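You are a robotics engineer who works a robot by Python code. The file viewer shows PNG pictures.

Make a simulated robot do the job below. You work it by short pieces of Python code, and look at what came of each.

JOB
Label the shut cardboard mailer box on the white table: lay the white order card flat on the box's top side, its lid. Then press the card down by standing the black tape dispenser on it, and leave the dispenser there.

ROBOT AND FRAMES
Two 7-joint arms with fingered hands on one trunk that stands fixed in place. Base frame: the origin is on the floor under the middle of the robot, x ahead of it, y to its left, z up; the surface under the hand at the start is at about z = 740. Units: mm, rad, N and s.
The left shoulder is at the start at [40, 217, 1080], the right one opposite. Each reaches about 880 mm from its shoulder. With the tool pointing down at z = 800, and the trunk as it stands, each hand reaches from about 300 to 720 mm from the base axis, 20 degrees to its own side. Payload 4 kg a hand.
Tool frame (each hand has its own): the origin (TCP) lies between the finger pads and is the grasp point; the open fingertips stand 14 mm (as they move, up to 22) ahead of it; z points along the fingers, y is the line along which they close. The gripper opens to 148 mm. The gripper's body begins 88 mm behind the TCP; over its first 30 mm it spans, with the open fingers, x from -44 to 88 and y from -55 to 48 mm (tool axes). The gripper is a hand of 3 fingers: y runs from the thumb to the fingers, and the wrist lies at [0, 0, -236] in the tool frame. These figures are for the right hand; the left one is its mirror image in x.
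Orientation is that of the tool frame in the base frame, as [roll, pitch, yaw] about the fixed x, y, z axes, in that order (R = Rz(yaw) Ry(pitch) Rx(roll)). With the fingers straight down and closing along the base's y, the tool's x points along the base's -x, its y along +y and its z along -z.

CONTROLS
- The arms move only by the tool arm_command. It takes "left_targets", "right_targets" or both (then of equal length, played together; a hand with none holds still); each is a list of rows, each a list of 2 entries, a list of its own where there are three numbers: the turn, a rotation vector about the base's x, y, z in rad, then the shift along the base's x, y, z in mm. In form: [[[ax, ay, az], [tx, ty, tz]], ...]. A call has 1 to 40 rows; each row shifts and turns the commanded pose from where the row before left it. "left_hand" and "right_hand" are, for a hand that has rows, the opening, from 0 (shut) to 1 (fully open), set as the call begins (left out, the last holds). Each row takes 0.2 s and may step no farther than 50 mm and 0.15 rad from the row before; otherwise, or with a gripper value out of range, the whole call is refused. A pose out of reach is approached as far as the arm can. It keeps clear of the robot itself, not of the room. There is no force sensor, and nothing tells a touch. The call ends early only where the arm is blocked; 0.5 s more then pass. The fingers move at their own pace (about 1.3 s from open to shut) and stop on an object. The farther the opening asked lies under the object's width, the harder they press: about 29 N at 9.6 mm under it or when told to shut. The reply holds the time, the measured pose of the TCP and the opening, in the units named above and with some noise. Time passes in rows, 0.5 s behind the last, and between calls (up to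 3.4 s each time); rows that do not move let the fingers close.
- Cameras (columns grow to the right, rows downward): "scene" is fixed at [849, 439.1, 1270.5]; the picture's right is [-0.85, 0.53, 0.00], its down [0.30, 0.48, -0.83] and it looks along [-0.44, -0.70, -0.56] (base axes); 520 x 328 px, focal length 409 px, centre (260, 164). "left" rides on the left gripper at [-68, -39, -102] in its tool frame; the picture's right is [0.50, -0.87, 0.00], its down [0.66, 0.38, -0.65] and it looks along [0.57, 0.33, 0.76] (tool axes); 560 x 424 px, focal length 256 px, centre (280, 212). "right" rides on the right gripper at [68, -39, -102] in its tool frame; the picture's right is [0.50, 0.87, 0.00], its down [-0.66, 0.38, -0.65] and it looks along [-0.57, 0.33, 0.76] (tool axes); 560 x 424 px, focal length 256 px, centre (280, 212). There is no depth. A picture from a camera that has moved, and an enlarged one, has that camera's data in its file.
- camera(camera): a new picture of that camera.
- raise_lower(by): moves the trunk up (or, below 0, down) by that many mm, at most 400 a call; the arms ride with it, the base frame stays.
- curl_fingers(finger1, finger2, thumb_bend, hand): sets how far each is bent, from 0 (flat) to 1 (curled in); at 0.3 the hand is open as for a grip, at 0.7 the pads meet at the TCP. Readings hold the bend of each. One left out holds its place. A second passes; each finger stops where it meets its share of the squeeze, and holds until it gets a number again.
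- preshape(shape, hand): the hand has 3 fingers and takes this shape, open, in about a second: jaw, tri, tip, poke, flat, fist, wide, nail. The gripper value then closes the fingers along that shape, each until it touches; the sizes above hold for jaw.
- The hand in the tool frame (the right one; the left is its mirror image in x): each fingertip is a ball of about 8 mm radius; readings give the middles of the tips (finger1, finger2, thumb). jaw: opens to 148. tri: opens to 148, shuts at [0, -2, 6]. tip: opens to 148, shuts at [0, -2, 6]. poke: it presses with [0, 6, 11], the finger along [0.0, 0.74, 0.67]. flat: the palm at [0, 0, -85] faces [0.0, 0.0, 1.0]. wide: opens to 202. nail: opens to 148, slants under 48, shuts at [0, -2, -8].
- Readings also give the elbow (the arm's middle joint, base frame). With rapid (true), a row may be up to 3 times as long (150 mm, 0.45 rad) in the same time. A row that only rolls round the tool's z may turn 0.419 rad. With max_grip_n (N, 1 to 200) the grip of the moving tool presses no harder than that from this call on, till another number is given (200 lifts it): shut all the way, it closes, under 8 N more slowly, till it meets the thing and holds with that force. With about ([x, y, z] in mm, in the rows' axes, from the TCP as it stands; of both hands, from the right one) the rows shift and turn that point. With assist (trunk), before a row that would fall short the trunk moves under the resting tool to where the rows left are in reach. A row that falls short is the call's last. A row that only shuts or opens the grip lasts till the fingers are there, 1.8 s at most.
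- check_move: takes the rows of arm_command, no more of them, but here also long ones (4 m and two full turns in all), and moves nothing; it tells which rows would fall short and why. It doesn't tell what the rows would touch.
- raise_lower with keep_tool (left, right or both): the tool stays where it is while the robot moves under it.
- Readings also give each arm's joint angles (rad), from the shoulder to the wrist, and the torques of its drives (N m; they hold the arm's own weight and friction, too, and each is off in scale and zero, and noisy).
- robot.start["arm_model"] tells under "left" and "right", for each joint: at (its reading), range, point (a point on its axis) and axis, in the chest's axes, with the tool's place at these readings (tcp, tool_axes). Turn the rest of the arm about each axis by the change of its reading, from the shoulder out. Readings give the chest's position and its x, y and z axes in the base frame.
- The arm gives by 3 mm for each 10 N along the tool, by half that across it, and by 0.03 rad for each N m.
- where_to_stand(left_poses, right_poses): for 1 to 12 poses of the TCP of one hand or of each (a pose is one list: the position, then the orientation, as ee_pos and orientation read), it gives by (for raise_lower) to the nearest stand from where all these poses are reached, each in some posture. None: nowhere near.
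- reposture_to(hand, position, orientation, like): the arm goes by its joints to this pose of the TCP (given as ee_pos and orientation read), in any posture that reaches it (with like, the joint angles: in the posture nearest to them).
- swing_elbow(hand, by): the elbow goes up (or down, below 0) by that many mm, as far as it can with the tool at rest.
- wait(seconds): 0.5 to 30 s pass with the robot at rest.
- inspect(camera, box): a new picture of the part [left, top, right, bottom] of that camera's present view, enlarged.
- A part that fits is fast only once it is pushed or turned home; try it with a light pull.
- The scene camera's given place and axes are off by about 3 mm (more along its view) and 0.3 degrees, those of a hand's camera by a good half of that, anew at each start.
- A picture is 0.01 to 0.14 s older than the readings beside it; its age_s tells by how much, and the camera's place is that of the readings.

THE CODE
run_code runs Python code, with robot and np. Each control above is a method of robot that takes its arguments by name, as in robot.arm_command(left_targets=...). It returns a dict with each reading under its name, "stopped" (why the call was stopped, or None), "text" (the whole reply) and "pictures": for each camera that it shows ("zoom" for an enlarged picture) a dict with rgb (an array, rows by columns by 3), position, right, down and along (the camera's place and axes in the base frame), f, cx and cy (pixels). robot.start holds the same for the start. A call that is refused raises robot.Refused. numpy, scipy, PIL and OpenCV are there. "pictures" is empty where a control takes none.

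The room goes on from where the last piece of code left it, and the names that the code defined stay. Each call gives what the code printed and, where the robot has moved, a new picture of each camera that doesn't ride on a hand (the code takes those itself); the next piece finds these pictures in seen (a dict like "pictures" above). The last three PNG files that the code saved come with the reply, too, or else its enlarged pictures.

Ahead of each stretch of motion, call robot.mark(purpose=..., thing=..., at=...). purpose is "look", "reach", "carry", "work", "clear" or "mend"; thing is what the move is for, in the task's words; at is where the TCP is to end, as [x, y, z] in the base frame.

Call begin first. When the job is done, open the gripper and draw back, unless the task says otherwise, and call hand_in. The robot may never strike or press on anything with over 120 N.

Request:
begin()

```text
The code runs in /workdir/runs/start0.
clock: 0.0
left_ee_pos: [507.5, 203.9, 1015.5]
left_orientation: [-3.142, -0.001, 3.14]
left_grip_width: 147.8
left_shape: jaw
left_bend: [0.3, 0.3, 0.3]
left_fingertips: [[-70.8, 41.0, 5.9], [71.6, 41.5, 6.0], [0.8, -81.9, 5.8]]
left_joint angles: [2.025, 0.644, -1.724, 1.604, -1.909, 2.07, -1.319]
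left_joint torques: [16.05, -1.69, 5.74, -0.99, -0.15, 0.02, 0.02]
left_elbow: [321.5, 413.5, 1210.5]
right_ee_pos: [475.7, -318.5, 938.3]
right_orientation: [3.14, 0.001, -3.141]
right_grip_width: 148.0
right_shape: jaw
right_bend: [0.3, 0.3, 0.3]
right_fingertips: [[71.4, 40.7, 6.1], [-71.1, 41.5, 6.3], [-0.6, -81.8, 6.0]]
right_joint angles: [1.677, 0.967, -1.407, 1.796, 2.498, -2.258, 0.087]
right_joint torques: [12.14, -1.05, 5.42, -0.57, -0.09, -0.06, 0.12]
right_elbow: [269.8, -498.5, 1107.0]
trunk travel left (down, up): [-250.0, 256.0]
chest position: [3.6, 1.2, 1079.7]
chest axes: [[1.0, 0.0, -0.0045], [0.0, 1.0, 0.0005], [0.0045, -0.0005, 1.0]]
at 0 s; pictures: scene
```

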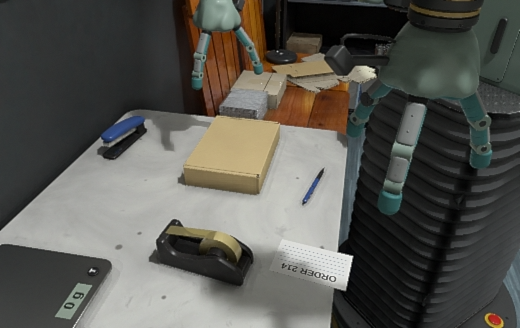

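```python
from PIL import Image
import json
print({k:v for k,v in robot.start.items() if k not in('pictures',)})
def save(p,name,scale=1):
    im=Image.fromarray(np.asarray(p['rgb']).astype(np.uint8))
    if scale!=1: im=im.resize((int(im.width*scale),int(im.height*scale)),Image.LANCZOS)
    im.save(name)
def meta(p): return {k:v for k,v in p.items() if k!='rgb'}
S=robot.camera(camera='scene')['pictures']['scene']; print(meta(S))
L=robot.camera(camera='left')['pictures']['left']; print(meta(L))
R=robot.camera(camera='right')['pictures']['right']; print(meta(R))
save(S,'s.png',2);save(L,'l.png',2);save(R,'r.png',2)
```

```text
{'stopped': None, 'text': 'clock: 0.0\nleft_ee_pos: [507.5, 203.9, 1015.5]\nleft_orientation: [-3.142, -0.001, 3.14]\nleft_grip_width: 147.8\nleft_shape: jaw\nleft_bend: [0.3, 0.3, 0.3]\nleft_fingertips: [[-70.8, 41.0, 5.9], [71.6, 41.5, 6.0], [0.8, -81.9, 5.8]]\nleft_joint angles: [2.025, 0.644, -1.724, 1.604, -1.909, 2.07, -1.319]\nleft_joint torques: [16.05, -1.69, 5.74, -0.99, -0.15, 0.02, 0.02]\nleft_elbow: [321.5, 413.5, 1210.5]\nright_ee_pos: [475.7, -318.5, 938.3]\nright_orientation: [3.14, 0.001, -3.141]\nright_grip_width: 148.0\nright_shape: jaw\nright_bend: [0.3, 0.3, 0.3]\nright_fingertips: [[71.4, 40.7, 6.1], [-71.1, 41.5, 6.3], [-0.6, -81.8, 6.0]]\nright_joint angles: [1.677, 0.967, -1.407, 1.796, 2.498, -2.258, 0.087]\nright_joint torques: [12.14, -1.05, 5.42, -0.57, -0.09, -0.06, 0.12]\nright_elbow: [269.8, -498.5, 1107.0]\ntrunk travel left (down, up): [-250.0, 256.0]\nchest position: [3.6, 1.2, 1079.7]\nchest axes: [[1.0, 0.0, -0.0045], [0.0, 1.0, 0.0005], [0.0045, -0.0005, 1.0]]', 'clock': 0.0, 'left_ee_pos': [507.5, 203.9, 1015.5], 'left_orientation': [-3.142, -0.001, 3.14], 'left_grip_width': 147.8, 'left_shape': 'jaw', 'left_bend':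 [0.3, 0.3, 0.3], 'left_fingertips': [[-70.8, 41.0, 5.9], [71.6, 41.5, 6.0], [0.8, -81.9, 5.8]], 'left_joint angles': [2.025, 0.644, -1.724, 1.604, -1.909, 2.07, -1.319], 'left_joint torques': [16.05, -1.69, 5.74, -0.99, -0.15, 0.02, 0.02], 'left_elbow': [321.5, 413.5, 1210.5], 'right_ee_pos': [475.7, -318.5, 938.3], 'right_orientation': [3.14, 0.001, -3.141], 'right_grip_width': 148.0, 'right_shape': 'jaw', 'right_bend': [0.3, 0.3, 0.3], 'right_fingertips': [[71.4, 40.7, 6.1], [-71.1, 41.5, 6.3], [-0.6, -81.8, 6.0]], 'right_joint angles': [1.677, 0.967, -1.407, 1.796, 2.498, -2.258, 0.087], 'right_joint torques': [12.14, -1.05, 5.42, -0.57, -0.09, -0.06, 0.12], 'right_elbow': [269.8, -498.5, 1107.0], 'trunk travel left (down, up)': [-250.0, 256.0], 'chest position': [3.6, 1.2, 1079.7], 'chest axes': [[1.0, 0.0, -0.0045], [0.0, 1.0, 0.0005], [0.0045, -0.0005, 1.0]], 'arm_model': {'left': {'at': [2.02458, 0.64472, -1.72404, 1.60448, -1.90956, 2.07066, -1.31912], 'range': [[-1.15192, 2.96706], [-0.40143, 2.56563], [-2.56563, 2.56563], [0.03491, 2.51327], [-2.86234, 2.86234], [-2.86234, 2.86234], [-3.00197, 3.00197]], 'point': [[35.1, 147.0, 0.9], [35.1, 217.1, 0.9], [113.7, 283.0, 39.6], [315.0, 413.0, 133.7], [388.3, 358.3, 154.6], [497.0, 205.3, 176.2], [497.5, 205.3, 121.2]], 'axis': [[0.0, -1.0, 0.0005], [-0.4424, 0.0005, 0.8968], [-0.7168, -0.6012, -0.3533], [0.3549, 0.1215, -0.927], [-0.5757, 0.8096, -0.1143], [0.2115, 0.839, 0.5014], [-0.008, 0.0006, 1.0]], 'slides': [False, False, False, False, False, False, False], 'tcp': [498.9, 205.2, -59.5], 'tool_axes': [[-1.0, -0.0002, -0.008], [-0.0002, 1.0, -0.0006], [0.008, -0.0006, -1.0]]}, 'right': {'at': [1.67761, 0.96691, -1.40656, 1.79612, 2.49704, -2.25811, 0.08744], 'range': [[-1.15192, 2.96706], [-0.40143, 2.56563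], [-2.56563, 2.56563], [0.03491, 2.51327], [-2.86234, 2.86234], [-2.86234, 2.86234], [-3.00197, 3.00197]], 'point': [[35.1, -145.8, 1.1], [35.1, -216.0, 1.1], [97.0, -306.2, 8.1], [264.9, -499.8, 31.9], [343.9, -455.2, 56.0], [465.4, -317.3, 99.8], [466.0, -317.4, 44.8]], 'axis': [[0.0, -1.0, 0.0005], [0.111, -0.0005, -0.9938], [0.5643, -0.8231, 0.0635], [-0.2433, -0.0923, 0.9656], [0.643, 0.73, 0.2318], [0.8678, 0.0767, -0.4909], [0.0108, -0.001, -0.9999]], 'slides': [False, False, False, False, False, False, False], 'tcp': [467.9, -317.6, -135.9], 'tool_axes': [[-0.9999, -0.0018, -0.0108], [-0.0018, 1.0, -0.001], [0.0108, -0.001, -0.9999]]}}}
{'position': array([ 849. ,  439.1, 1270.5]), 'right': array([-0.8469,  0.5317,  0.    ]), 'down': array([ 0.2986,  0.4757, -0.8273]), 'along': array([-0.4399, -0.7007, -0.5617]), 'f': 409.3, 'cx': 260.0, 'cy': 164.0, 'age_s': 0.091}
{'position': array([ 575.1,  165. , 1117.7]), 'right': array([-4.994e-01, -8.663e-01, -6.000e-04]), 'down': array([-0.6549,  0.3771,  0.6549]), 'along': array([-0.5672,  0.3275, -0.7557]), 'f': 256.4, 'cx': 280.0, 'cy': 212.0, 'age_s': 0.116}
{'position': array([ 409. , -358.1, 1041. ]), 'right': array([-5.007e-01,  8.656e-01, -1.000e-04]), 'down': array([0.654 , 0.3784, 0.6551]), 'along': array([ 0.5671,  0.3279, -0.7555]), 'f': 256.4, 'cx': 280.0, 'cy': 212.0, 'age_s': 0.086}
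at 0 s; pictures: s.png, l.png, r.png
```

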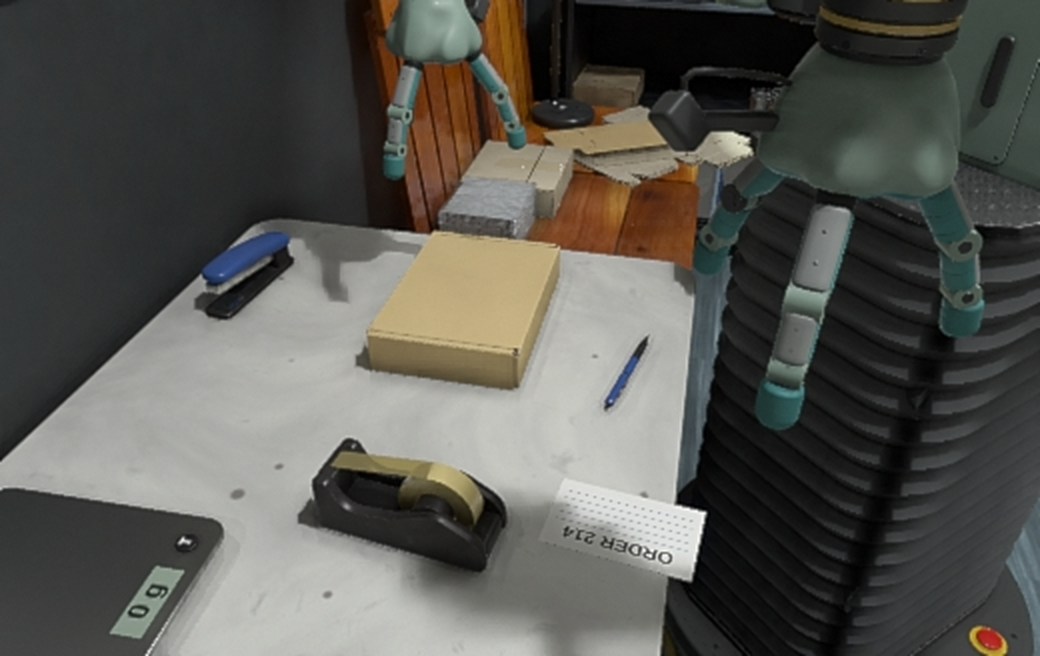

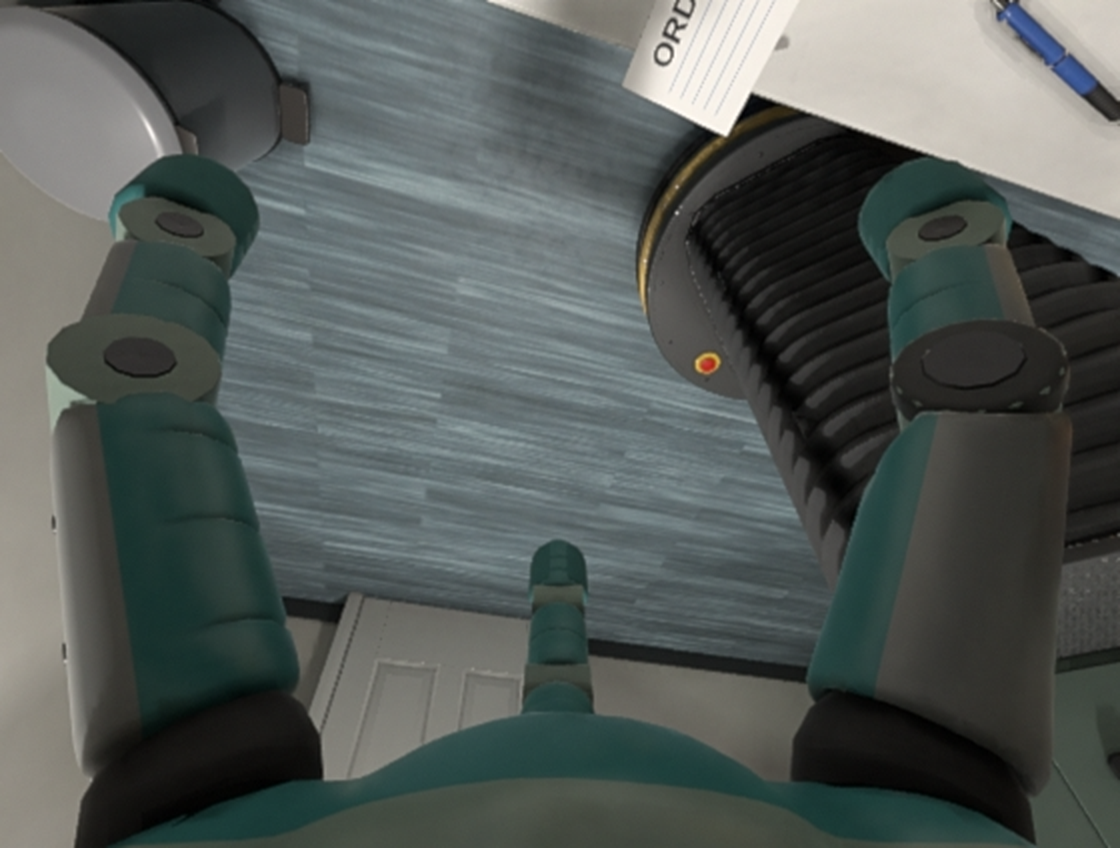

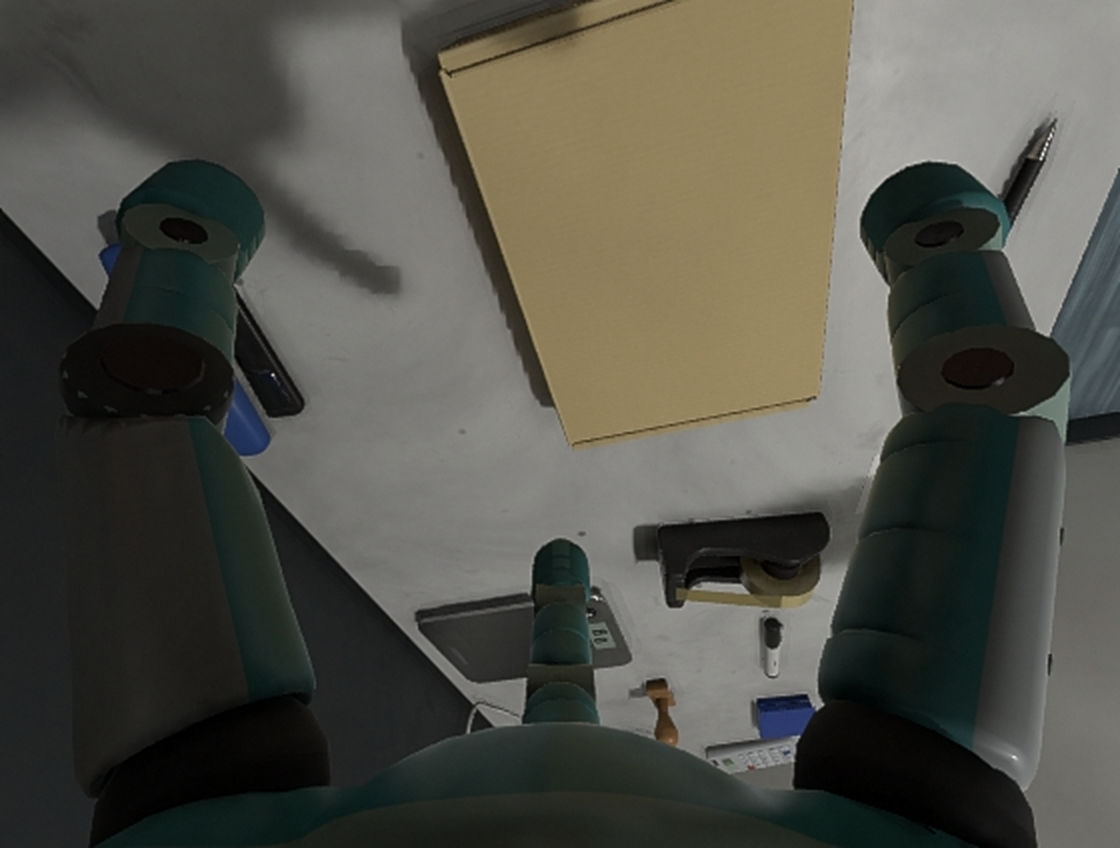

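```python
Z1=robot.inspect(camera='scene',box=[255,225,375,305])['pictures']['zoom']; print(meta(Z1),Z1['rgb'].shape)
Z2=robot.inspect(camera='scene',box=[140,205,270,295])['pictures']['zoom']; print(meta(Z2),Z2['rgb'].shape)
Z3=robot.inspect(camera='scene',box=[165,105,305,205])['pictures']['zoom']; print(meta(Z3),Z3['rgb'].shape)
save(Z1,'z1.png');save(Z2,'z2.png');save(Z3,'z3.png')
```

```text
{'position': array([ 849. ,  439.1, 1270.5]), 'right': array([-0.8469,  0.5317,  0.    ]), 'down': array([ 0.2986,  0.4757, -0.8273]), 'along': array([-0.4399, -0.7007, -0.5617]), 'f': 1678.0, 'cx': 34.5, 'cy': -250.1, 'age_s': 0.091} (328, 520, 3)
{'position': array([ 849. ,  439.1, 1270.5]), 'right': array([-0.8469,  0.5317,  0.    ]), 'down': array([ 0.2986,  0.4757, -0.8273]), 'along': array([-0.4399, -0.7007, -0.5617]), 'f': 1491.6, 'cx': 460.4, 'cy': -149.4, 'age_s': 0.091} (328, 520, 3)
{'position': array([ 849. ,  439.1, 1270.5]), 'right': array([-0.8469,  0.5317,  0.    ]), 'down': array([ 0.2986,  0.4757, -0.8273]), 'along': array([-0.4399, -0.7007, -0.5617]), 'f': 1342.4, 'cx': 342.0, 'cy': 193.5, 'age_s': 0.091} (328, 520, 3)
at 0 s; pictures: z1.png, z2.png, z3.png
```

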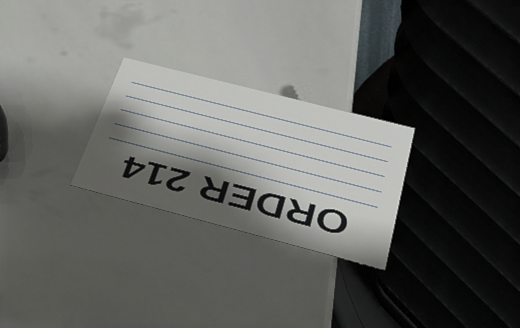

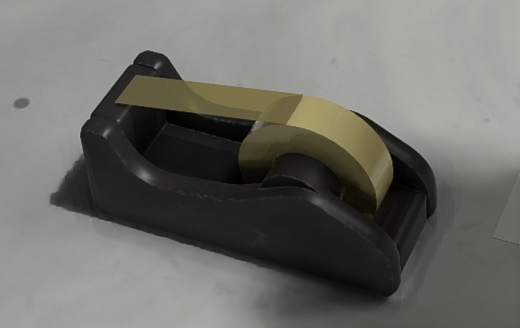

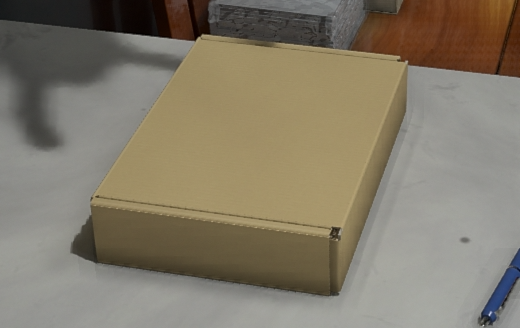

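```python
np.set_printoptions(precision=1,suppress=True)
def ray(p,u,v):
    d=np.array(p['along'])+np.array(p['right'])*(u-p['cx'])/p['f']+np.array(p['down'])*(v-p['cy'])/p['f']
    return np.array(p['position'],float),d/np.linalg.norm(d)
def onz(p,u,v,z):
    o,d=ray(p,u,v); return o+d*(z-o[2])/d[2]
def tri(*obs):
    A=np.zeros((3,3));b=np.zeros(3);rs=[]
    for p,u,v in obs:
        o,d=ray(p,u,v);M=np.eye(3)-np.outer(d,d);A+=M;b+=M@o;rs.append((o,M))
    x=np.linalg.solve(A,b)
    return x,[round(float(np.linalg.norm(M@(x-o))),1) for o,M in rs]
def proj(p,X):
    q=np.array(X,float)-p['position']; z=q@p['along']
    return np.array([p['cx']+p['f']*(q@p['right'])/z,p['cy']+p['f']*(q@p['down'])/z])
print('card corners'); 
print(tri((Z1,414.5,128),(L,727/2,135/2)))
print(tri((Z1,385.5,269.5),(L,623/2,85/2)))
for uv in [(414.5,128),(385.5,269.5),(71,185.5),(123.5,57.5)]: print(onz(Z1,*uv,740))
print('table edge');
for uv in [(361,5),(353,110),(336,260),(331,325)]: print(onz(Z1,*uv,740))
for uv in [(490,2),(635,52),(752,93),(1115,208)]: print(onz(L,uv[0]/2,uv[1]/2,740))
print('box')
print(tri((Z3,91,199),(R,572/2,447/2)))
print(tri((Z3,339,234),(R,817/2,403/2)))
print(tri((Z3,201,36),(R,440/2,52/2)))
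print('box bottom');print(onz(Z3,97,263,740),onz(Z3,336,295,740))
ZL=robot.inspect(camera='left',box=[280,0,420,100])['pictures']['zoom']
ZR=robot.inspect(camera='right',box=[300,235,440,335])['pictures']['zoom']
ZR2=robot.inspect(camera='right',box=[200,0,460,240])['pictures']['zoom']
save(ZL,'z1.png',2);save(ZR,'z2.png',2);save(ZR2,'z3.png',2)
for z in (ZL,ZR,ZR2):print(meta(z),z['rgb'].shape)
```

```text
card corners
(array([457.5, 110.7, 751.3]), [0.2, 0.2])
(array([514. , 156.4, 747.9]), [0.3, 0.3])
[448.8 103.6 740. ]
[508.7 152.3 740. ]
[588.8  52.6 740. ]
[529.2   3.8 740. ]
table edge
[417.4  34.  740. ]
[463.9  81.9 740. ]
[522.  138.6 740. ]
[543.2 160.6 740. ]
[586.7 204.5 740. ]
[524.4 142.7 740. ]
[468.9  88.  740. ]
[ 270.7 -116.4  740. ]
box
(array([ 610.9, -233.9,  792.7]), [1.8, 1.8])
(array([ 500.3, -121. ,  792.8]), [0.6, 0.6])
(array([ 452.9, -389.1,  795.6]), [2.4, 2.4])
box bottom
[ 612.2 -239.3  740. ] [ 497.6 -127.8  740. ]
{'position': array([ 575.1,  165. , 1117.7]), 'right': array([-0.5, -0.9, -0. ]), 'down': array([-0.7,  0.4,  0.7]), 'along': array([-0.6,  0.3, -0.8]), 'f': 1025.7, 'cx': 0.0, 'cy': 848.0, 'age_s': 0.116} (424, 560, 3)
{'position': array([ 409. , -358.1, 1041. ]), 'right': array([-0.5,  0.9, -0. ]), 'down': array([0.7, 0.4, 0.7]), 'along': array([ 0.6,  0.3, -0.8]), 'f': 1025.7, 'cx': -80.0, 'cy': -80.0, 'age_s': 0.086} (424, 560, 3)
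{'position': array([ 409. , -358.1, 1041. ]), 'right': array([-0.5,  0.9, -0. ]), 'down': array([0.7, 0.4, 0.7]), 'along': array([ 0.6,  0.3, -0.8]), 'f': 453.0, 'cx': 191.7, 'cy': 374.5, 'age_s': 0.086} (424, 560, 3)
at 0 s; pictures: z1.png, z2.png, z3.png
```

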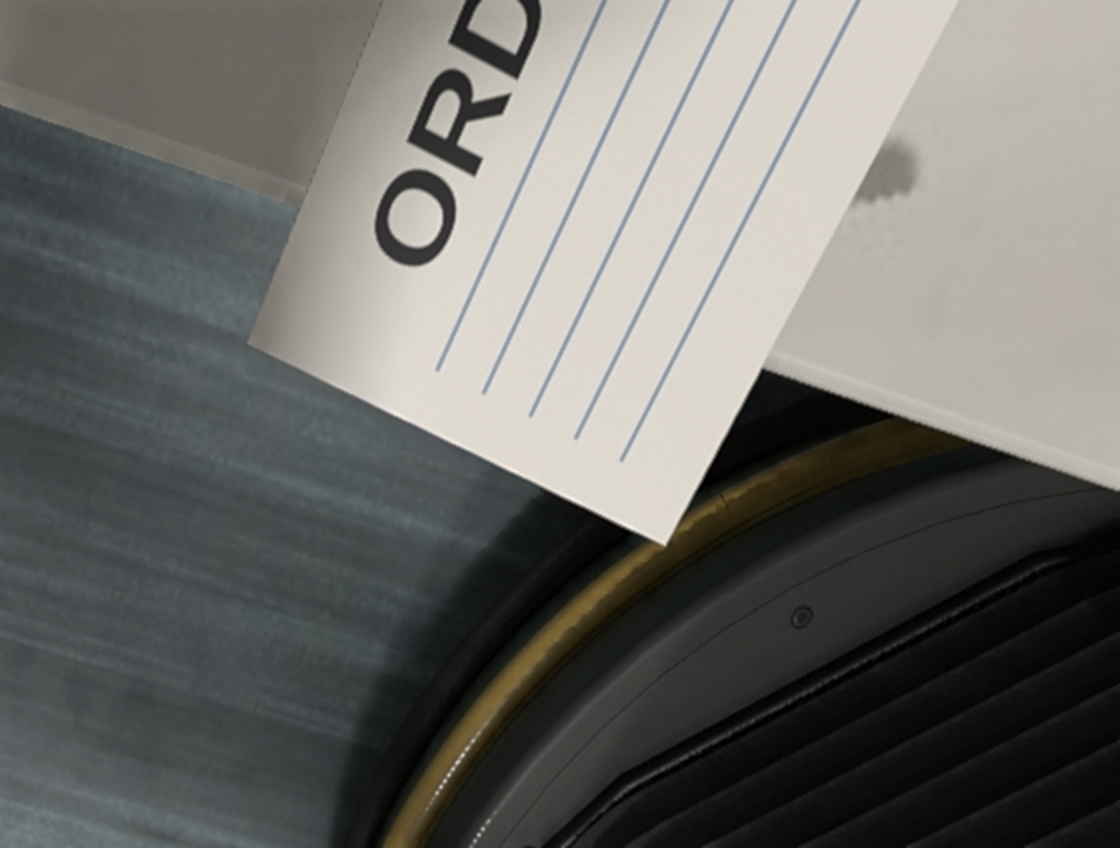

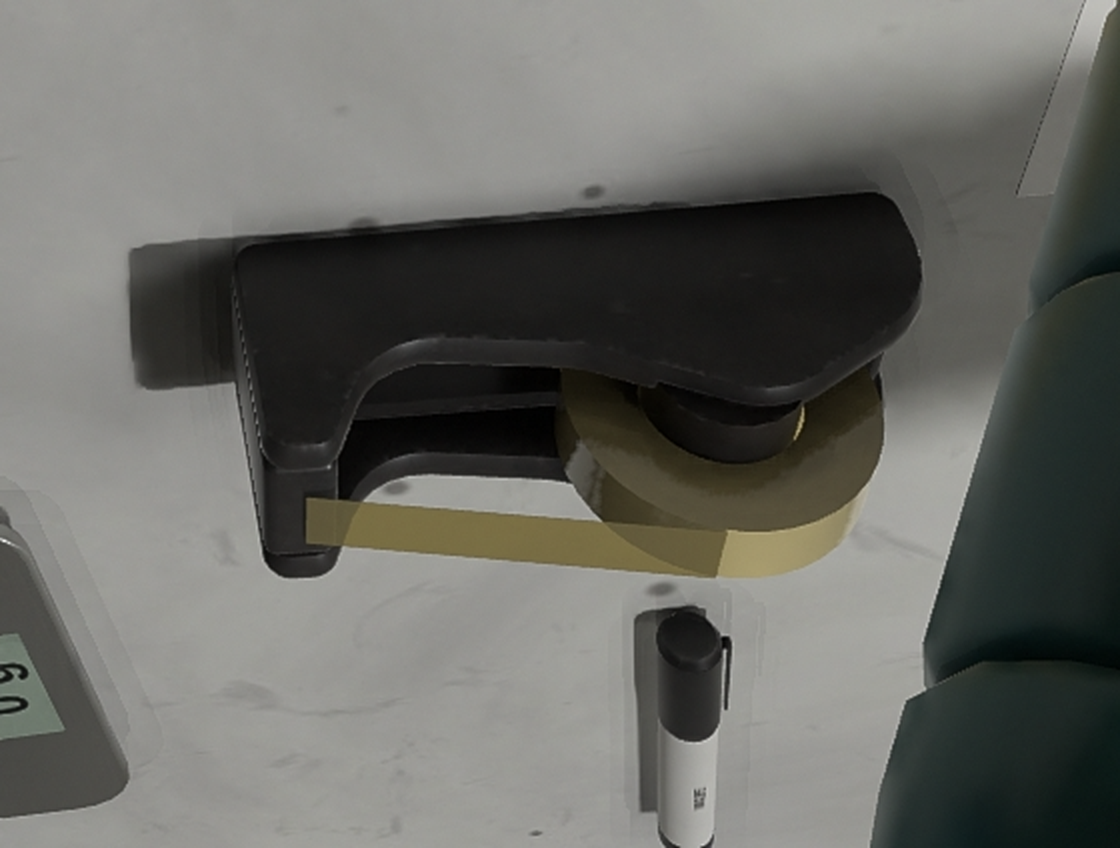

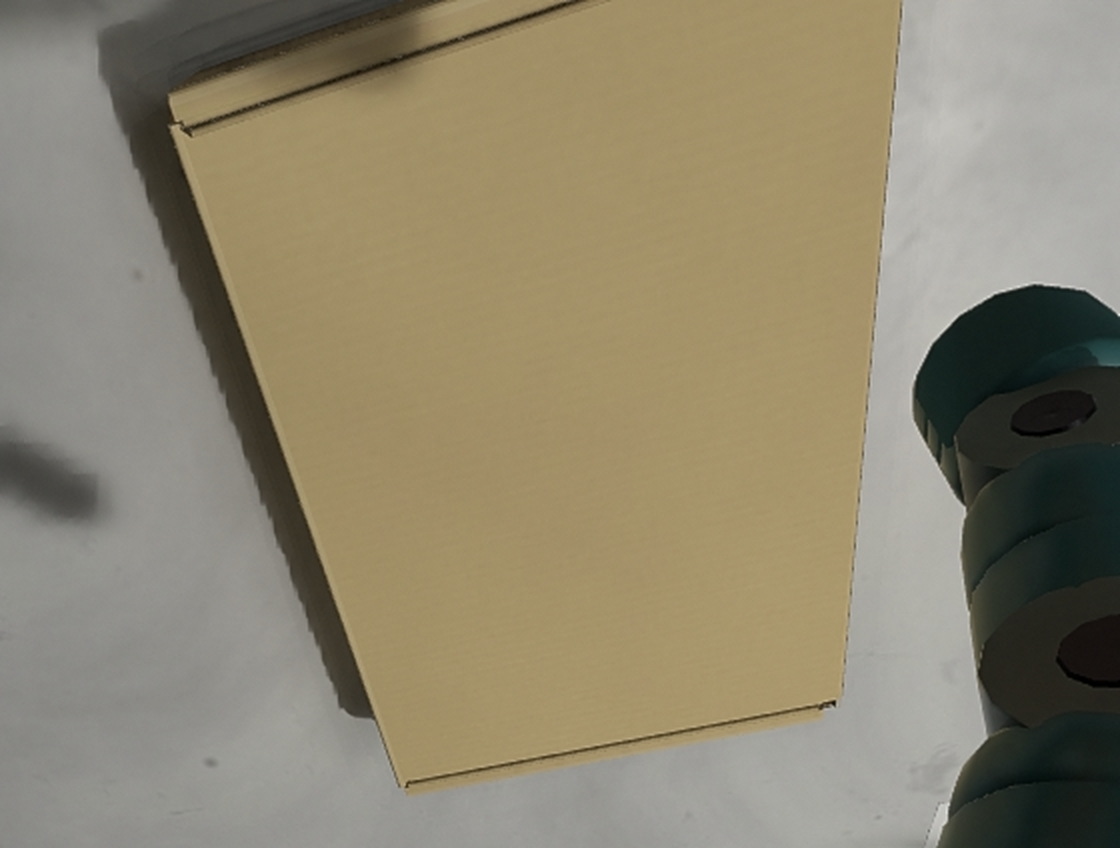

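```python
print('card',tri((Z1,414.5,128),(ZL,667/2,545/2)),tri((Z1,385.5,269.5),(ZL,248/2,343/2)))
print('line ends',tri((Z1,391,146.5),(ZL,622/2,461/2)),tri((Z1,378,207),(ZL,437/2,371/2)))
print('card corner R',tri((Z1,71,185.5),(ZR,1018/2,196/2)))
print('spot',tri((Z1,290,93),(ZL,885/2,170/2)))
print('spot2',tri((Z2,21,102.5),(ZR,398/2,487/2)), tri((S,279/2,467/2),(ZR,362/2,222/2)),tri((S,327/2,595/2),(ZR,662/2,589/2)),tri((S,292/2,360/2),(ZR2,211/2,763/2)))
print('tape end',tri((Z2,115,102),(ZR,306/2,543/2)),tri((Z2,134,75),(ZR,306/2,497/2)))
print('tape roll',tri((Z2,286,125),(ZR,718/2,577/2)),tri((Z2,304,95),(ZR,728/2,530/2)))
for z in (740,745):
  print(z,'disp bottom near scene',onz(Z2,96,212,z),onz(Z2,392,296,z),'R side',onz(ZR,240/2,246/2,z),onz(ZR,880/2,192/2,z))
print('box',tri((Z3,91,199),(ZR2,403/2,788/2)),tri((Z3,339,231),(ZR2,838/2,703/2)),tri((Z3,201,36),(ZR2,170/2,95/2)))
for uv in [(91,201),(339,235),(407,60),(201,35)]: print(onz(Z3,*uv,793))
```

```text
card (array([457.1, 110.8, 751.2]), [0.2, 0.2]) (array([514.3, 157. , 748.6]), [0.0, 0.0])
line ends (array([471.9, 113.1, 750.9]), [0.3, 0.3]) (array([497.1, 133.5, 750. ]), [0.2, 0.2])
card corner R (array([590.9,  55. , 743.5]), [0.4, 0.4])
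spot (array([488.4,  68.6, 751.8]), [0.4, 0.4])
spot2 (array([730.8, -56.5, 797.9]), [32.4, 32.4]) (array([710.9, -89.2, 759.4]), [46.7, 46.7]) (array([745.4,  56.1, 776.4]), [23.3, 23.3]) (array([ 677.9, -292. ,  745.6]), [2.1, 2.1])
tape end (array([718.4, -60.2, 799.1]), [0.7, 0.7]) (array([704.2, -72. , 799.1]), [1.2, 1.2])
tape roll (array([666. ,   6.8, 813.5]), [0.0, 0.0]) (array([651.1,  -5.5, 813.7]), [0.1, 0.1])
740 disp bottom near scene [737.2 -58.8 740. ] [644.4  56.7 740. ] R side [697.  -83.2 740. ] [608.1  31.1 740. ]
745 disp bottom near scene [738.2 -54.1 745. ] [646.3  60.3 745. ] R side [692.2 -87.8 745. ] [604.8  24.7 745. ]
box (array([ 610.7, -234.6,  792.3]), [1.7, 1.7]) (array([ 497.9, -123.9,  792.4]), [0.2, 0.2]) (array([ 453.3, -389. ,  795.8]), [2.1, 2.1])
[ 613.  -233.3  793. ]
[ 500.4 -119.6  793. ]
[ 340.4 -280.3  793. ]
[ 451.6 -397.2  793. ]
at 0 s; pictures: none, as the robot has not moved
```

```python
from scipy.spatial.transform import Rotation as Rot, Slerp
np.set_printoptions(precision=2,suppress=True)
zt=745
C=np.array([onz(Z1,*uv,zt) for uv in [(414.5,128),(385.5,269.5),(71,185.5),(123.5,57.5)]]);print(C,[np.linalg.norm(C[i]-C[(i+1)%4]) for i in range(4)])
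E=np.array([onz(ZL,u/2,v/2,zt) for u,v in [(0,104),(297,204),(763,368),(1119,489)]]);print(E)
print([onz(ZL,u/2,v/2,zt) for u,v in [(667,545),(248,343)]])
def Rh(yaw_deg,tilt_deg):
    a=np.radians(yaw_deg);t=np.radians(tilt_deg)
    z=np.array([np.cos(a)*np.cos(t),np.sin(a)*np.cos(t),-np.sin(t)])
    y=np.array([-np.cos(a)*np.sin(t),-np.sin(a)*np.sin(t),-np.cos(t)])
    return Rot.from_matrix(np.c_[np.cross(y,z),y,z])
def row(p0,R0,p1,R1): return [list(map(float,(R1*R0.inv()).as_rotvec())),list(map(float,np.array(p1)-np.array(p0)))]
st=robot.start
cmd={h:(np.array(st[h+'_ee_pos']),Rot.from_euler('xyz',st[h+'_orientation'])) for h in('left','right')}
def chain(h,wps):
    p,Rr=cmd[h];rows=[]
    for q,Q in wps: rows.append(row(p,Rr,q,Q));p,Rr=np.array(q,float),Q
    return rows
wps=[([455,160,745],Rh(-45,0)),([487,128,745],Rh(-45,0)),([487,128,850],Rh(-45,0)),([436,-215,860],Rh(-39,10)),([436,-215,828],Rh(-39,17)),([380,-160,850],Rh(-39,17))]
print(robot.check_move(left_targets=chain('left',wps))['text'])
```

```text
[[452.54 106.78 745.  ]
 [511.94 154.99 745.  ]
 [591.27  56.28 745.  ]
 [532.18   7.94 745.  ]] [np.float64(76.50598432603677), np.float64(126.64224620423175), np.float64(76.35246086181915), np.float64(126.92981465218925)]
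[[557.71 175.28 745.  ]
 [525.74 143.16 745.  ]
 [471.18  89.56 745.  ]
 [426.76  45.18 745.  ]]
[array([454.96, 110.01, 745.  ]), array([513.71, 156.86, 745.  ])]
left hand would fall short: row 4, 5, 6 (row 4: the arm would meet the robot's body; short by 206.0 mm and 0.122 rad; another posture of the arm reaches the last pose; with assist the robot looks for a place from which the rows are in reach)
left fingertips at the last pose, as now bent (base frame): [[419.0, -100.0, 809.0], [330.0, -211.0, 810.0], [402.0, -178.0, 927.0]]
at 0 s; pictures: scene
```

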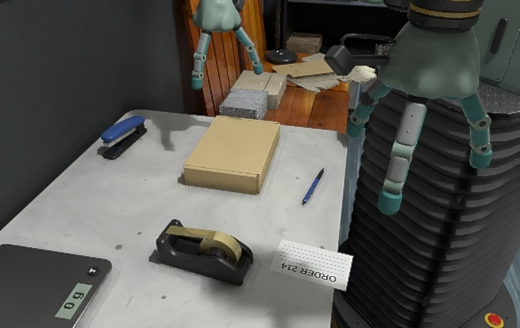

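```python
bc=np.array([476,-257.])
base=[([455,160,745],Rh(-45,0)),([487,128,745],Rh(-45,0)),([487,128,850],Rh(-45,0))]
for yaw in (-45,-60,-75,-90,-110,-135):
  for tilt in (15,30):
    a=np.array([np.cos(np.radians(yaw)),np.sin(np.radians(yaw))])
    p=bc-a*55
    z=793+115*np.sin(np.radians(tilt))
    t=robot.check_move(left_targets=chain('left',base+[([*p,z+20],Rh(yaw,tilt)),([*p,z],Rh(yaw,tilt))]))['text']
    w=robot.where_to_stand(left_poses=[[*p,z,*Rh(yaw,tilt).as_euler('xyz')]])['text']
    print(yaw,tilt,p,t.split('\n')[0],'|',w)
```

```text
-45 15 [ 437.11 -218.11] left hand would fall short: row 4, 5 (row 4: the arm would meet the robot's body; short by 197.0 mm and 0.14 rad; another posture of the arm reaches the last pose; with assist the robot looks for a place from which the rows are in reach) | by: 0.0
-45 30 [ 437.11 -218.11] left hand would fall short: row 4, 5 (row 4: joint 5 at its end (1 is at the shoulder); short by 226.0 mm and 0.349 rad; another posture of the arm reaches the last pose; with assist the robot looks for a place from which the rows are in reach) | by: 0.0
-60 15 [ 448.5  -209.37] left hand would fall short: row 4, 5 (row 4: the arm would meet the robot's body; short by 109.0 mm and 0.122 rad; another posture of the arm reaches the last pose; with assist the robot looks for a place from which the rows are in reach) | by: 0.0
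-60 30 [ 448.5  -209.37] left hand would fall short: row 4, 5 (row 4: joint 5 at its end (1 is at the shoulder); short by 171.0 mm and 0.279 rad; another posture of the arm reaches the last pose; with assist the robot looks for a place from which the rows are in reach) | by: 0.0
-75 15 [ 461.76 -203.87] every row is in reach | by: 0.0
-75 30 [ 461.76 -203.87] every row is in reach | by: 0.0
-90 15 [ 476. -202.] every row is in reach | by: 0.0
-90 30 [ 476. -202.] every row is in reach | by: 0.0
-110 15 [ 494.81 -205.32] every row is in reach | by: -200.0
-110 30 [ 494.81 -205.32] every row is in reach | by: -100.0
-135 15 [ 514.89 -218.11] left hand would fall short: row 4, 5 (row 4: the arm is stretched; short by 50.0 mm and 0.227 rad; no clear posture reaches the last pose from here; with assist the robot looks for a place from which the rows are in reach) | by: None
-135 30 [ 514.89 -218.11] left hand would fall short: row 4, 5 (row 4: the arm is stretched; short by 33.0 mm and 0.157 rad; no clear posture reaches the last pose from here; it does with the tool turned by [0.14, -0.384, 0.314] rad about the base axes; with assist the robot looks for a place from which the rows are in reach) | by: None
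at 0 s; pictures: scene
```

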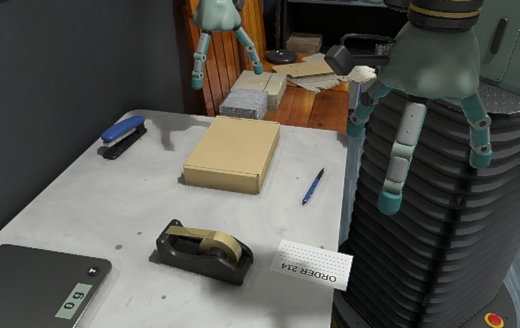

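```python
from scipy.optimize import least_squares
AM=st['arm_model']
def fk(h,q,chest=None,axes=None):
    m=AM[h];T=np.eye(3);t=np.zeros(3);pts=[]
    for i in range(7):
        p=np.array(m['point'][i]);ax=np.array(m['axis'][i]);ax/=np.linalg.norm(ax)
        pts.append(T@p+t)
        Ri=Rot.from_rotvec(ax*(q[i]-m['at'][i])).as_matrix()
        t=T@(p-Ri@p)+t;T=T@Ri
    A=np.array(st['chest axes'] if axes is None else axes).T;c=np.array(st['chest position'] if chest is None else chest)
    return A@(T@np.array(m['tcp'])+t)+c, A@T@np.array(m['tool_axes']).T, np.array([A@p+c for p in pts])
print(fk('left',AM['left']['at']))
def iks(h,p,Rr,dz=0,n=60):
    out=[];rg=np.array(AM[h]['range']);rng=np.random.default_rng(0)
    ch=np.array(st['chest position'])+[0,0,dz]
    for k in range(n):
        q0=rg[:,0]+rng.random(7)*(rg[:,1]-rg[:,0])
        def f(q):
            P,M,_=fk(h,q,ch);return np.r_[(P-p)/200,Rot.from_matrix(M@Rr.as_matrix().T).as_rotvec()]
        s=least_squares(f,q0,bounds=(rg[:,0],rg[:,1]),max_nfev=60)
        if s.cost<1e-6: out.append((s.x,fk(h,s.x,ch)[2][3]))
    return sorted(out,key=lambda o:o[1][2])
for p,Rr in [([487,128,745],Rh(-45,0)),([437,-218,825],Rh(-45,15))]:
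    print(p)
    for q,e in iks('left',np.array(p),Rr,n=40): print(q,e)
```

```text
(array([ 502.23,  206.43, 1018.06]), array([[-1., -0.,  0.],
       [-0.,  1., -0.],
       [-0., -0., -1.]]), array([[  38.7 ,  148.2 , 1080.52],
       [  38.7 ,  218.3 , 1080.55],
       [ 117.48,  284.18, 1118.93],
       [ 319.2 ,  414.13, 1212.19],
       [ 392.6 ,  359.42, 1232.73],
       [ 501.39,  206.41, 1253.77],
       [ 501.65,  206.44, 1198.76]]))
[487, 128, 745]
[ 0.13 -0.34  0.68  1.83  1.8  -1.84  2.29] [105.87 116.   734.98]
[ 0.19 -0.4   0.8   1.83 -2.63  1.98 -2.13] [123.97  95.96 745.66]
[ 0.02  0.62 -0.47  1.83 -0.99  0.3  -1.74] [ 73.03 420.79 776.89]
[ 0.04  0.65 -0.5   1.83 -0.89  0.27 -1.81] [ 76.77 426.71 781.37]
[ 0.06  0.67 -0.55  1.83 -0.73  0.24 -1.94] [ 81.58 433.65 787.  ]
[ 0.07  0.69 -0.58  1.83 -0.6   0.22 -2.05] [ 85.14 438.35 791.06]
[ 0.09  0.71 -0.61  1.83  2.81 -0.21  1.05] [ 89.28 443.37 795.64]
[ 0.19  0.79 -0.8   1.83  0.44  0.21 -3.  ] [110.4  463.99 818.1 ]
[ 0.26  0.83 -0.91  1.83  0.75  0.27  2.98] [122.9  472.92 830.63]
[ 0.37  0.88 -1.08  1.83 -1.95 -0.37 -0.23] [142.25 483.1  849.16]
[ 0.65  0.93 -1.51  1.83  1.23  0.63  2.47] [187.5  493.55 889.56]
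[ 0.8   0.93 -1.71  1.83  1.28  0.76  2.41] [209.38 492.89 907.78]
[437, -218, 825]
[ 0.38 -0.06 -1.05  1.97  0.14 -1.15 -2.38] [187.59 169.9  749.06]
[ 0.42 -0.04 -1.1   1.97  2.64  1.16  0.21] [201.1  177.85 754.38]
[ 0.48 -0.01 -1.15  1.97  0.12 -1.18 -2.2 ] [217.6  186.52 762.15]
[ 0.52  0.01 -1.19  1.97  2.6   1.19  0.35] [229.54 192.31 768.62]
[ 0.82  0.07 -1.5   1.97  2.52  1.3   0.75] [307.21 215.21 830.99]
[ 0.91  0.08 -1.6   1.97  2.5   1.34  0.86] [328.06 215.87 855.48]
[ 0.93  0.07 -1.62  1.97  2.5   1.35  0.89] [331.8  215.64 860.38]
[ 0.97  0.07 -1.66  1.97  0.13 -1.37 -1.43] [340.25 214.56 872.13]
[ 1.13  0.04 -1.83  1.97  2.48  1.43  1.13] [367.06 205.27 918.09]
[ 1.19  0.03 -1.89  1.97  2.47  1.46  1.2 ] [375.39 199.21 936.82]
at 0 s; pictures: none, as the robot has not moved
```

```python
fin=[([437,-218,850],Rh(-42,8)),([437,-218,825],Rh(-42,16))]
base=[([455,160,745],Rh(-45,0)),([487,128,745],Rh(-45,0))]
for name,mid in {
 'a':[([487,128,770],Rh(-45,0)),([440,20,790],Rh(-42,0)),([425,-100,830],Rh(-42,0))],
 'b':[([487,128,770],Rh(-45,0)),([440,20,790],Rh(-42,-10)),([425,-100,830],Rh(-42,-5))],
 'c':[([487,128,770],Rh(-45,0)),([470,60,780],Rh(-30,-5)),([450,-80,830],Rh(-42,0))],
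 'd':[([487,128,770],Rh(-45,-5)),([480,60,800],Rh(-45,-20)),([450,-80,830],Rh(-42,-10))],
 }.items():
    print(name,robot.check_move(left_targets=chain('left',base+mid+fin))['text'].split('\n')[0])
```

```text
a left hand would fall short: row 5, 6, 7 (row 5: the arm would meet the robot's body; short by 105.0 mm and 0.0 rad; another posture of the arm reaches the last pose; with assist the robot looks for a place from which the rows are in reach)
b left hand would fall short: row 5 (row 5: the arm would meet the robot's body; short by 59.0 mm and 0.052 rad; another posture of the arm reaches the last pose; with assist the robot looks for a place from which the rows are in reach)
c left hand would fall short: row 5, 6, 7 (row 5: the arm would meet the robot's body; short by 141.0 mm and 0.209 rad; another posture of the arm reaches the last pose; with assist the robot looks for a place from which the rows are in reach)
d every row is in reach
at 0 s; pictures: scene
```

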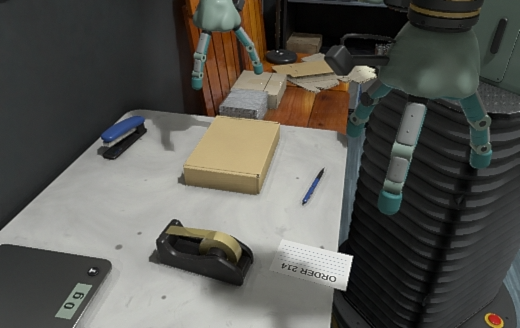

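```python
for gh,fh in ((-45,-39),(-51,-45),(-55,-52)):
  a=np.array([np.cos(np.radians(fh)),np.sin(np.radians(fh))]);p=bc-a*52
  fin=[([*p,850],Rh(fh,8)),([*p,825],Rh(fh,16)),([*(p-a*60),835],Rh(fh,16))]
  base=[([455,160,745],Rh(gh,0)),([487,128,745],Rh(gh,0))]
  for up in (0,-6,-12,-18):
    for xm in (0,30):
      mid=[([487,128,775],Rh(gh,up/3)),([480+xm,50,810],Rh(gh,up)),([455+xm,-90,845],Rh(fh,up/2))]
      print(gh,fh,up,xm,robot.check_move(left_targets=chain('left',base+mid+fin))['text'].split('\n')[0][:130])
```

```text
-45 -39 0 0 left hand would fall short: row 5, 6, 7, 8 (row 5: the arm would meet the robot's body; short by 73.0 mm and 0.052 rad; another po
-45 -39 0 30 left hand would fall short: row 5, 6, 7, 8 (row 5: the arm would meet the robot's body; short by 61.0 mm and 0.035 rad; another po
-45 -39 -6 0 left hand would fall short: row 5, 6, 7, 8 (row 5: the arm would meet the robot's body; short by 72.0 mm and 0.052 rad; another po
-45 -39 -6 30 left hand would fall short: row 5, 6, 7, 8 (row 5: the arm would meet the robot's body; short by 61.0 mm and 0.052 rad; another po
-45 -39 -12 0 left hand would fall short: row 5, 6, 7, 8 (row 5: the arm would meet the robot's body; short by 72.0 mm and 0.07 rad; another pos
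-45 -39 -12 30 left hand would fall short: row 5, 6, 7, 8 (row 5: the arm would meet the robot's body; short by 61.0 mm and 0.07 rad; another pos
-45 -39 -18 0 every row is in reach
-45 -39 -18 30 every row is in reach
-51 -45 0 0 every row is in reach
-51 -45 0 30 every row is in reach
-51 -45 -6 0 every row is in reach
-51 -45 -6 30 every row is in reach
-51 -45 -12 0 every row is in reach
-51 -45 -12 30 every row is in reach
-51 -45 -18 0 every row is in reach
-51 -45 -18 30 every row is in reach
-55 -52 0 0 every row is in reach
-55 -52 0 30 every row is in reach
-55 -52 -6 0 every row is in reach
-55 -52 -6 30 every row is in reach
-55 -52 -12 0 every row is in reach
-55 -52 -12 30 every row is in reach
-55 -52 -18 0 every row is in reach
-55 -52 -18 30 every row is in reach
at 0 s; pictures: scene
```

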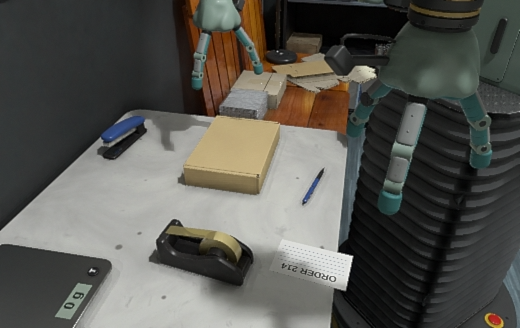

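```python
def ease(n):
    s=np.linspace(0,1,n+1)[1:]; return 0.5*s+0.5*(3*s**2-2*s**3)
def seg(p0,R0,p1,R1,n,e=True):
    sl=Slerp([0,1],Rot.concatenate([R0,R1]))
    return [(np.array(p0)+(np.array(p1)-np.array(p0))*s,sl(min(s,1))) for s in (ease(n) if e else np.linspace(0,1,n+1)[1:])]
def lim(rows): return max(np.linalg.norm(r[0]) for r in rows),max(np.linalg.norm(r[1]) for r in rows)
last={}
def go(left=None,right=None,show=True,**kw):
    a={}
    if left: a['left_targets']=chain('left',left)
    if right: a['right_targets']=chain('right',right)
    r=robot.arm_command(**a,**kw)
    for h,w in(('left',left),('right',right)):
        if w:
            cmd[h]=(np.array(w[-1][0],float),w[-1][1])
            if show:
                Rm=Rot.from_euler('xyz',r[h+'_orientation'])
                print(h,'pos',r[h+'_ee_pos'],'err',np.array(r[h+'_ee_pos'])-cmd[h][0],'rot err deg',np.degrees((Rm*cmd[h][1].inv()).as_rotvec()),'w',r[h+'_grip_width'],'tips',r[h+'_fingertips'],'q',r[h+'_joint angles'],'elbow',r[h+'_elbow'])
    print('stopped',r['stopped'],'clock',r['clock']); last.update(r); return r
ah=np.array([np.cos(np.radians(-51)),np.sin(np.radians(-51)),0])
pre=np.array([488,128,745.])-45*ah
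W=seg(*cmd['left'],pre,Rh(-51,0),16)
print(lim(chain('left',W)))
n=np.array([.707,-.707,0])
for p,Q in W:
    pts=p+Q.apply([[-45,25,14],[45,25,14],[0,-50,14],[0,-55,-40],[-68,-39,-102]])
    print(p,(pts@n-270).round(),pts[:,2].round())
print(robot.check_move(left_targets=chain('left',W))['text'])
```

```text
(np.float64(0.13112345095887593), np.float64(21.629588925929504))
[ 505.74  202.39 1005.53] [ -42. -104.  -19.  -18.   14.] [ 991.  989.  994. 1048. 1111.]
[503.48 200.46 992.78] [ -42. -103.  -18.  -20.    6.] [ 978.  974.  985. 1039. 1102.]
[500.81 198.17 977.66] [ -42. -101.  -16.  -24.   -4.] [ 962.  956.  975. 1028. 1090.]
[497.79 195.59 960.55] [-43. -98. -16. -28. -16.] [ 944.  936.  963. 1015. 1075.]
[494.48 192.76 941.87] [-43. -95. -15. -33. -29.] [ 924.  914.  949. 1000. 1058.]
[490.97 189.75 921.99] [-44. -91. -16. -39. -44.] [ 903.  892.  935.  984. 1037.]
[487.31 186.62 901.32] [-44. -87. -17. -45. -60.] [ 881.  869.  921.  966. 1014.]
[483.59 183.44 880.25] [-44. -82. -19. -52. -75.] [859. 847. 905. 947. 989.]
[479.87 180.25 859.18] [-44. -77. -21. -60. -90.] [837. 825. 890. 927. 961.]
[476.21 177.12 838.51] [ -44.  -73.  -24.  -67. -104.] [816. 804. 874. 906. 932.]
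[472.7  174.11 818.63] [ -43.  -68.  -28.  -74. -117.] [795. 785. 858. 885. 903.]
[469.39 171.29 799.95] [ -43.  -63.  -32.  -81. -128.] [776. 768. 843. 864. 874.]
[466.37 168.7  782.84] [ -43.  -59.  -36.  -87. -137.] [758. 753. 829. 845. 847.]
[463.7  166.41 767.72] [ -42.  -56.  -40.  -92. -145.] [743. 739. 815. 827. 822.]
[461.44 164.48 754.97] [ -42.  -53.  -44.  -97. -151.] [730. 728. 804. 812. 801.]
[459.68 162.97 745.  ] [ -42.  -51.  -46. -100. -155.] [720. 720. 795. 800. 784.]
every row is in reach
left fingertips at the last pose, as now bent (base frame): [[518.0, 204.0, 704.0], [407.0, 114.0, 705.0], [463.0, 159.0, 827.0]]
at 0 s; pictures: scene
```

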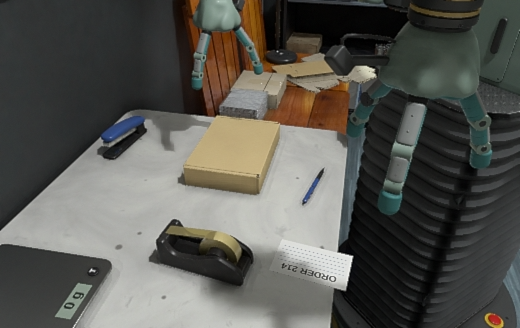

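```python
pre=np.array([488,128,744.])-52*ah
robot.mark(purpose='reach',thing='white order card',at=[488,128,744])
r=go(left=seg(*cmd['left'],pre,Rh(-51,0),15),left_hand=0.34)
L2=robot.camera(camera='left')['pictures']['left'];print(meta(L2));save(L2,'l.png',2)
Zs=robot.inspect(camera='scene',box=[255,215,415,325])['pictures']['zoom'];save(Zs,'z1.png',2)
```

```text
left pos [455.4, 168.6, 745.5] err [0.12 0.19 1.5 ] rot err deg [ 0.   -0.07 -0.  ] w 48.7 tips [[-29.0, 17.2, 7.0], [27.7, 16.0, 6.3], [0.1, -32.8, 5.5]] q [-0.072, 0.724, -0.354, 1.824, -0.86, 0.543, -1.943] elbow [47.8, 451.9, 798.0]
stopped None clock 4.3
{'position': array([441.4, 290.2, 783.3]), 'right': array([-0.39, -0.31,  0.87]), 'down': array([-0.92,  0.09, -0.38]), 'along': array([ 0.04, -0.94, -0.33]), 'f': 256.4, 'cx': 280.0, 'cy': 212.0, 'age_s': 0.109}
at 4 s; pictures: scene, l.png, z1.png
```

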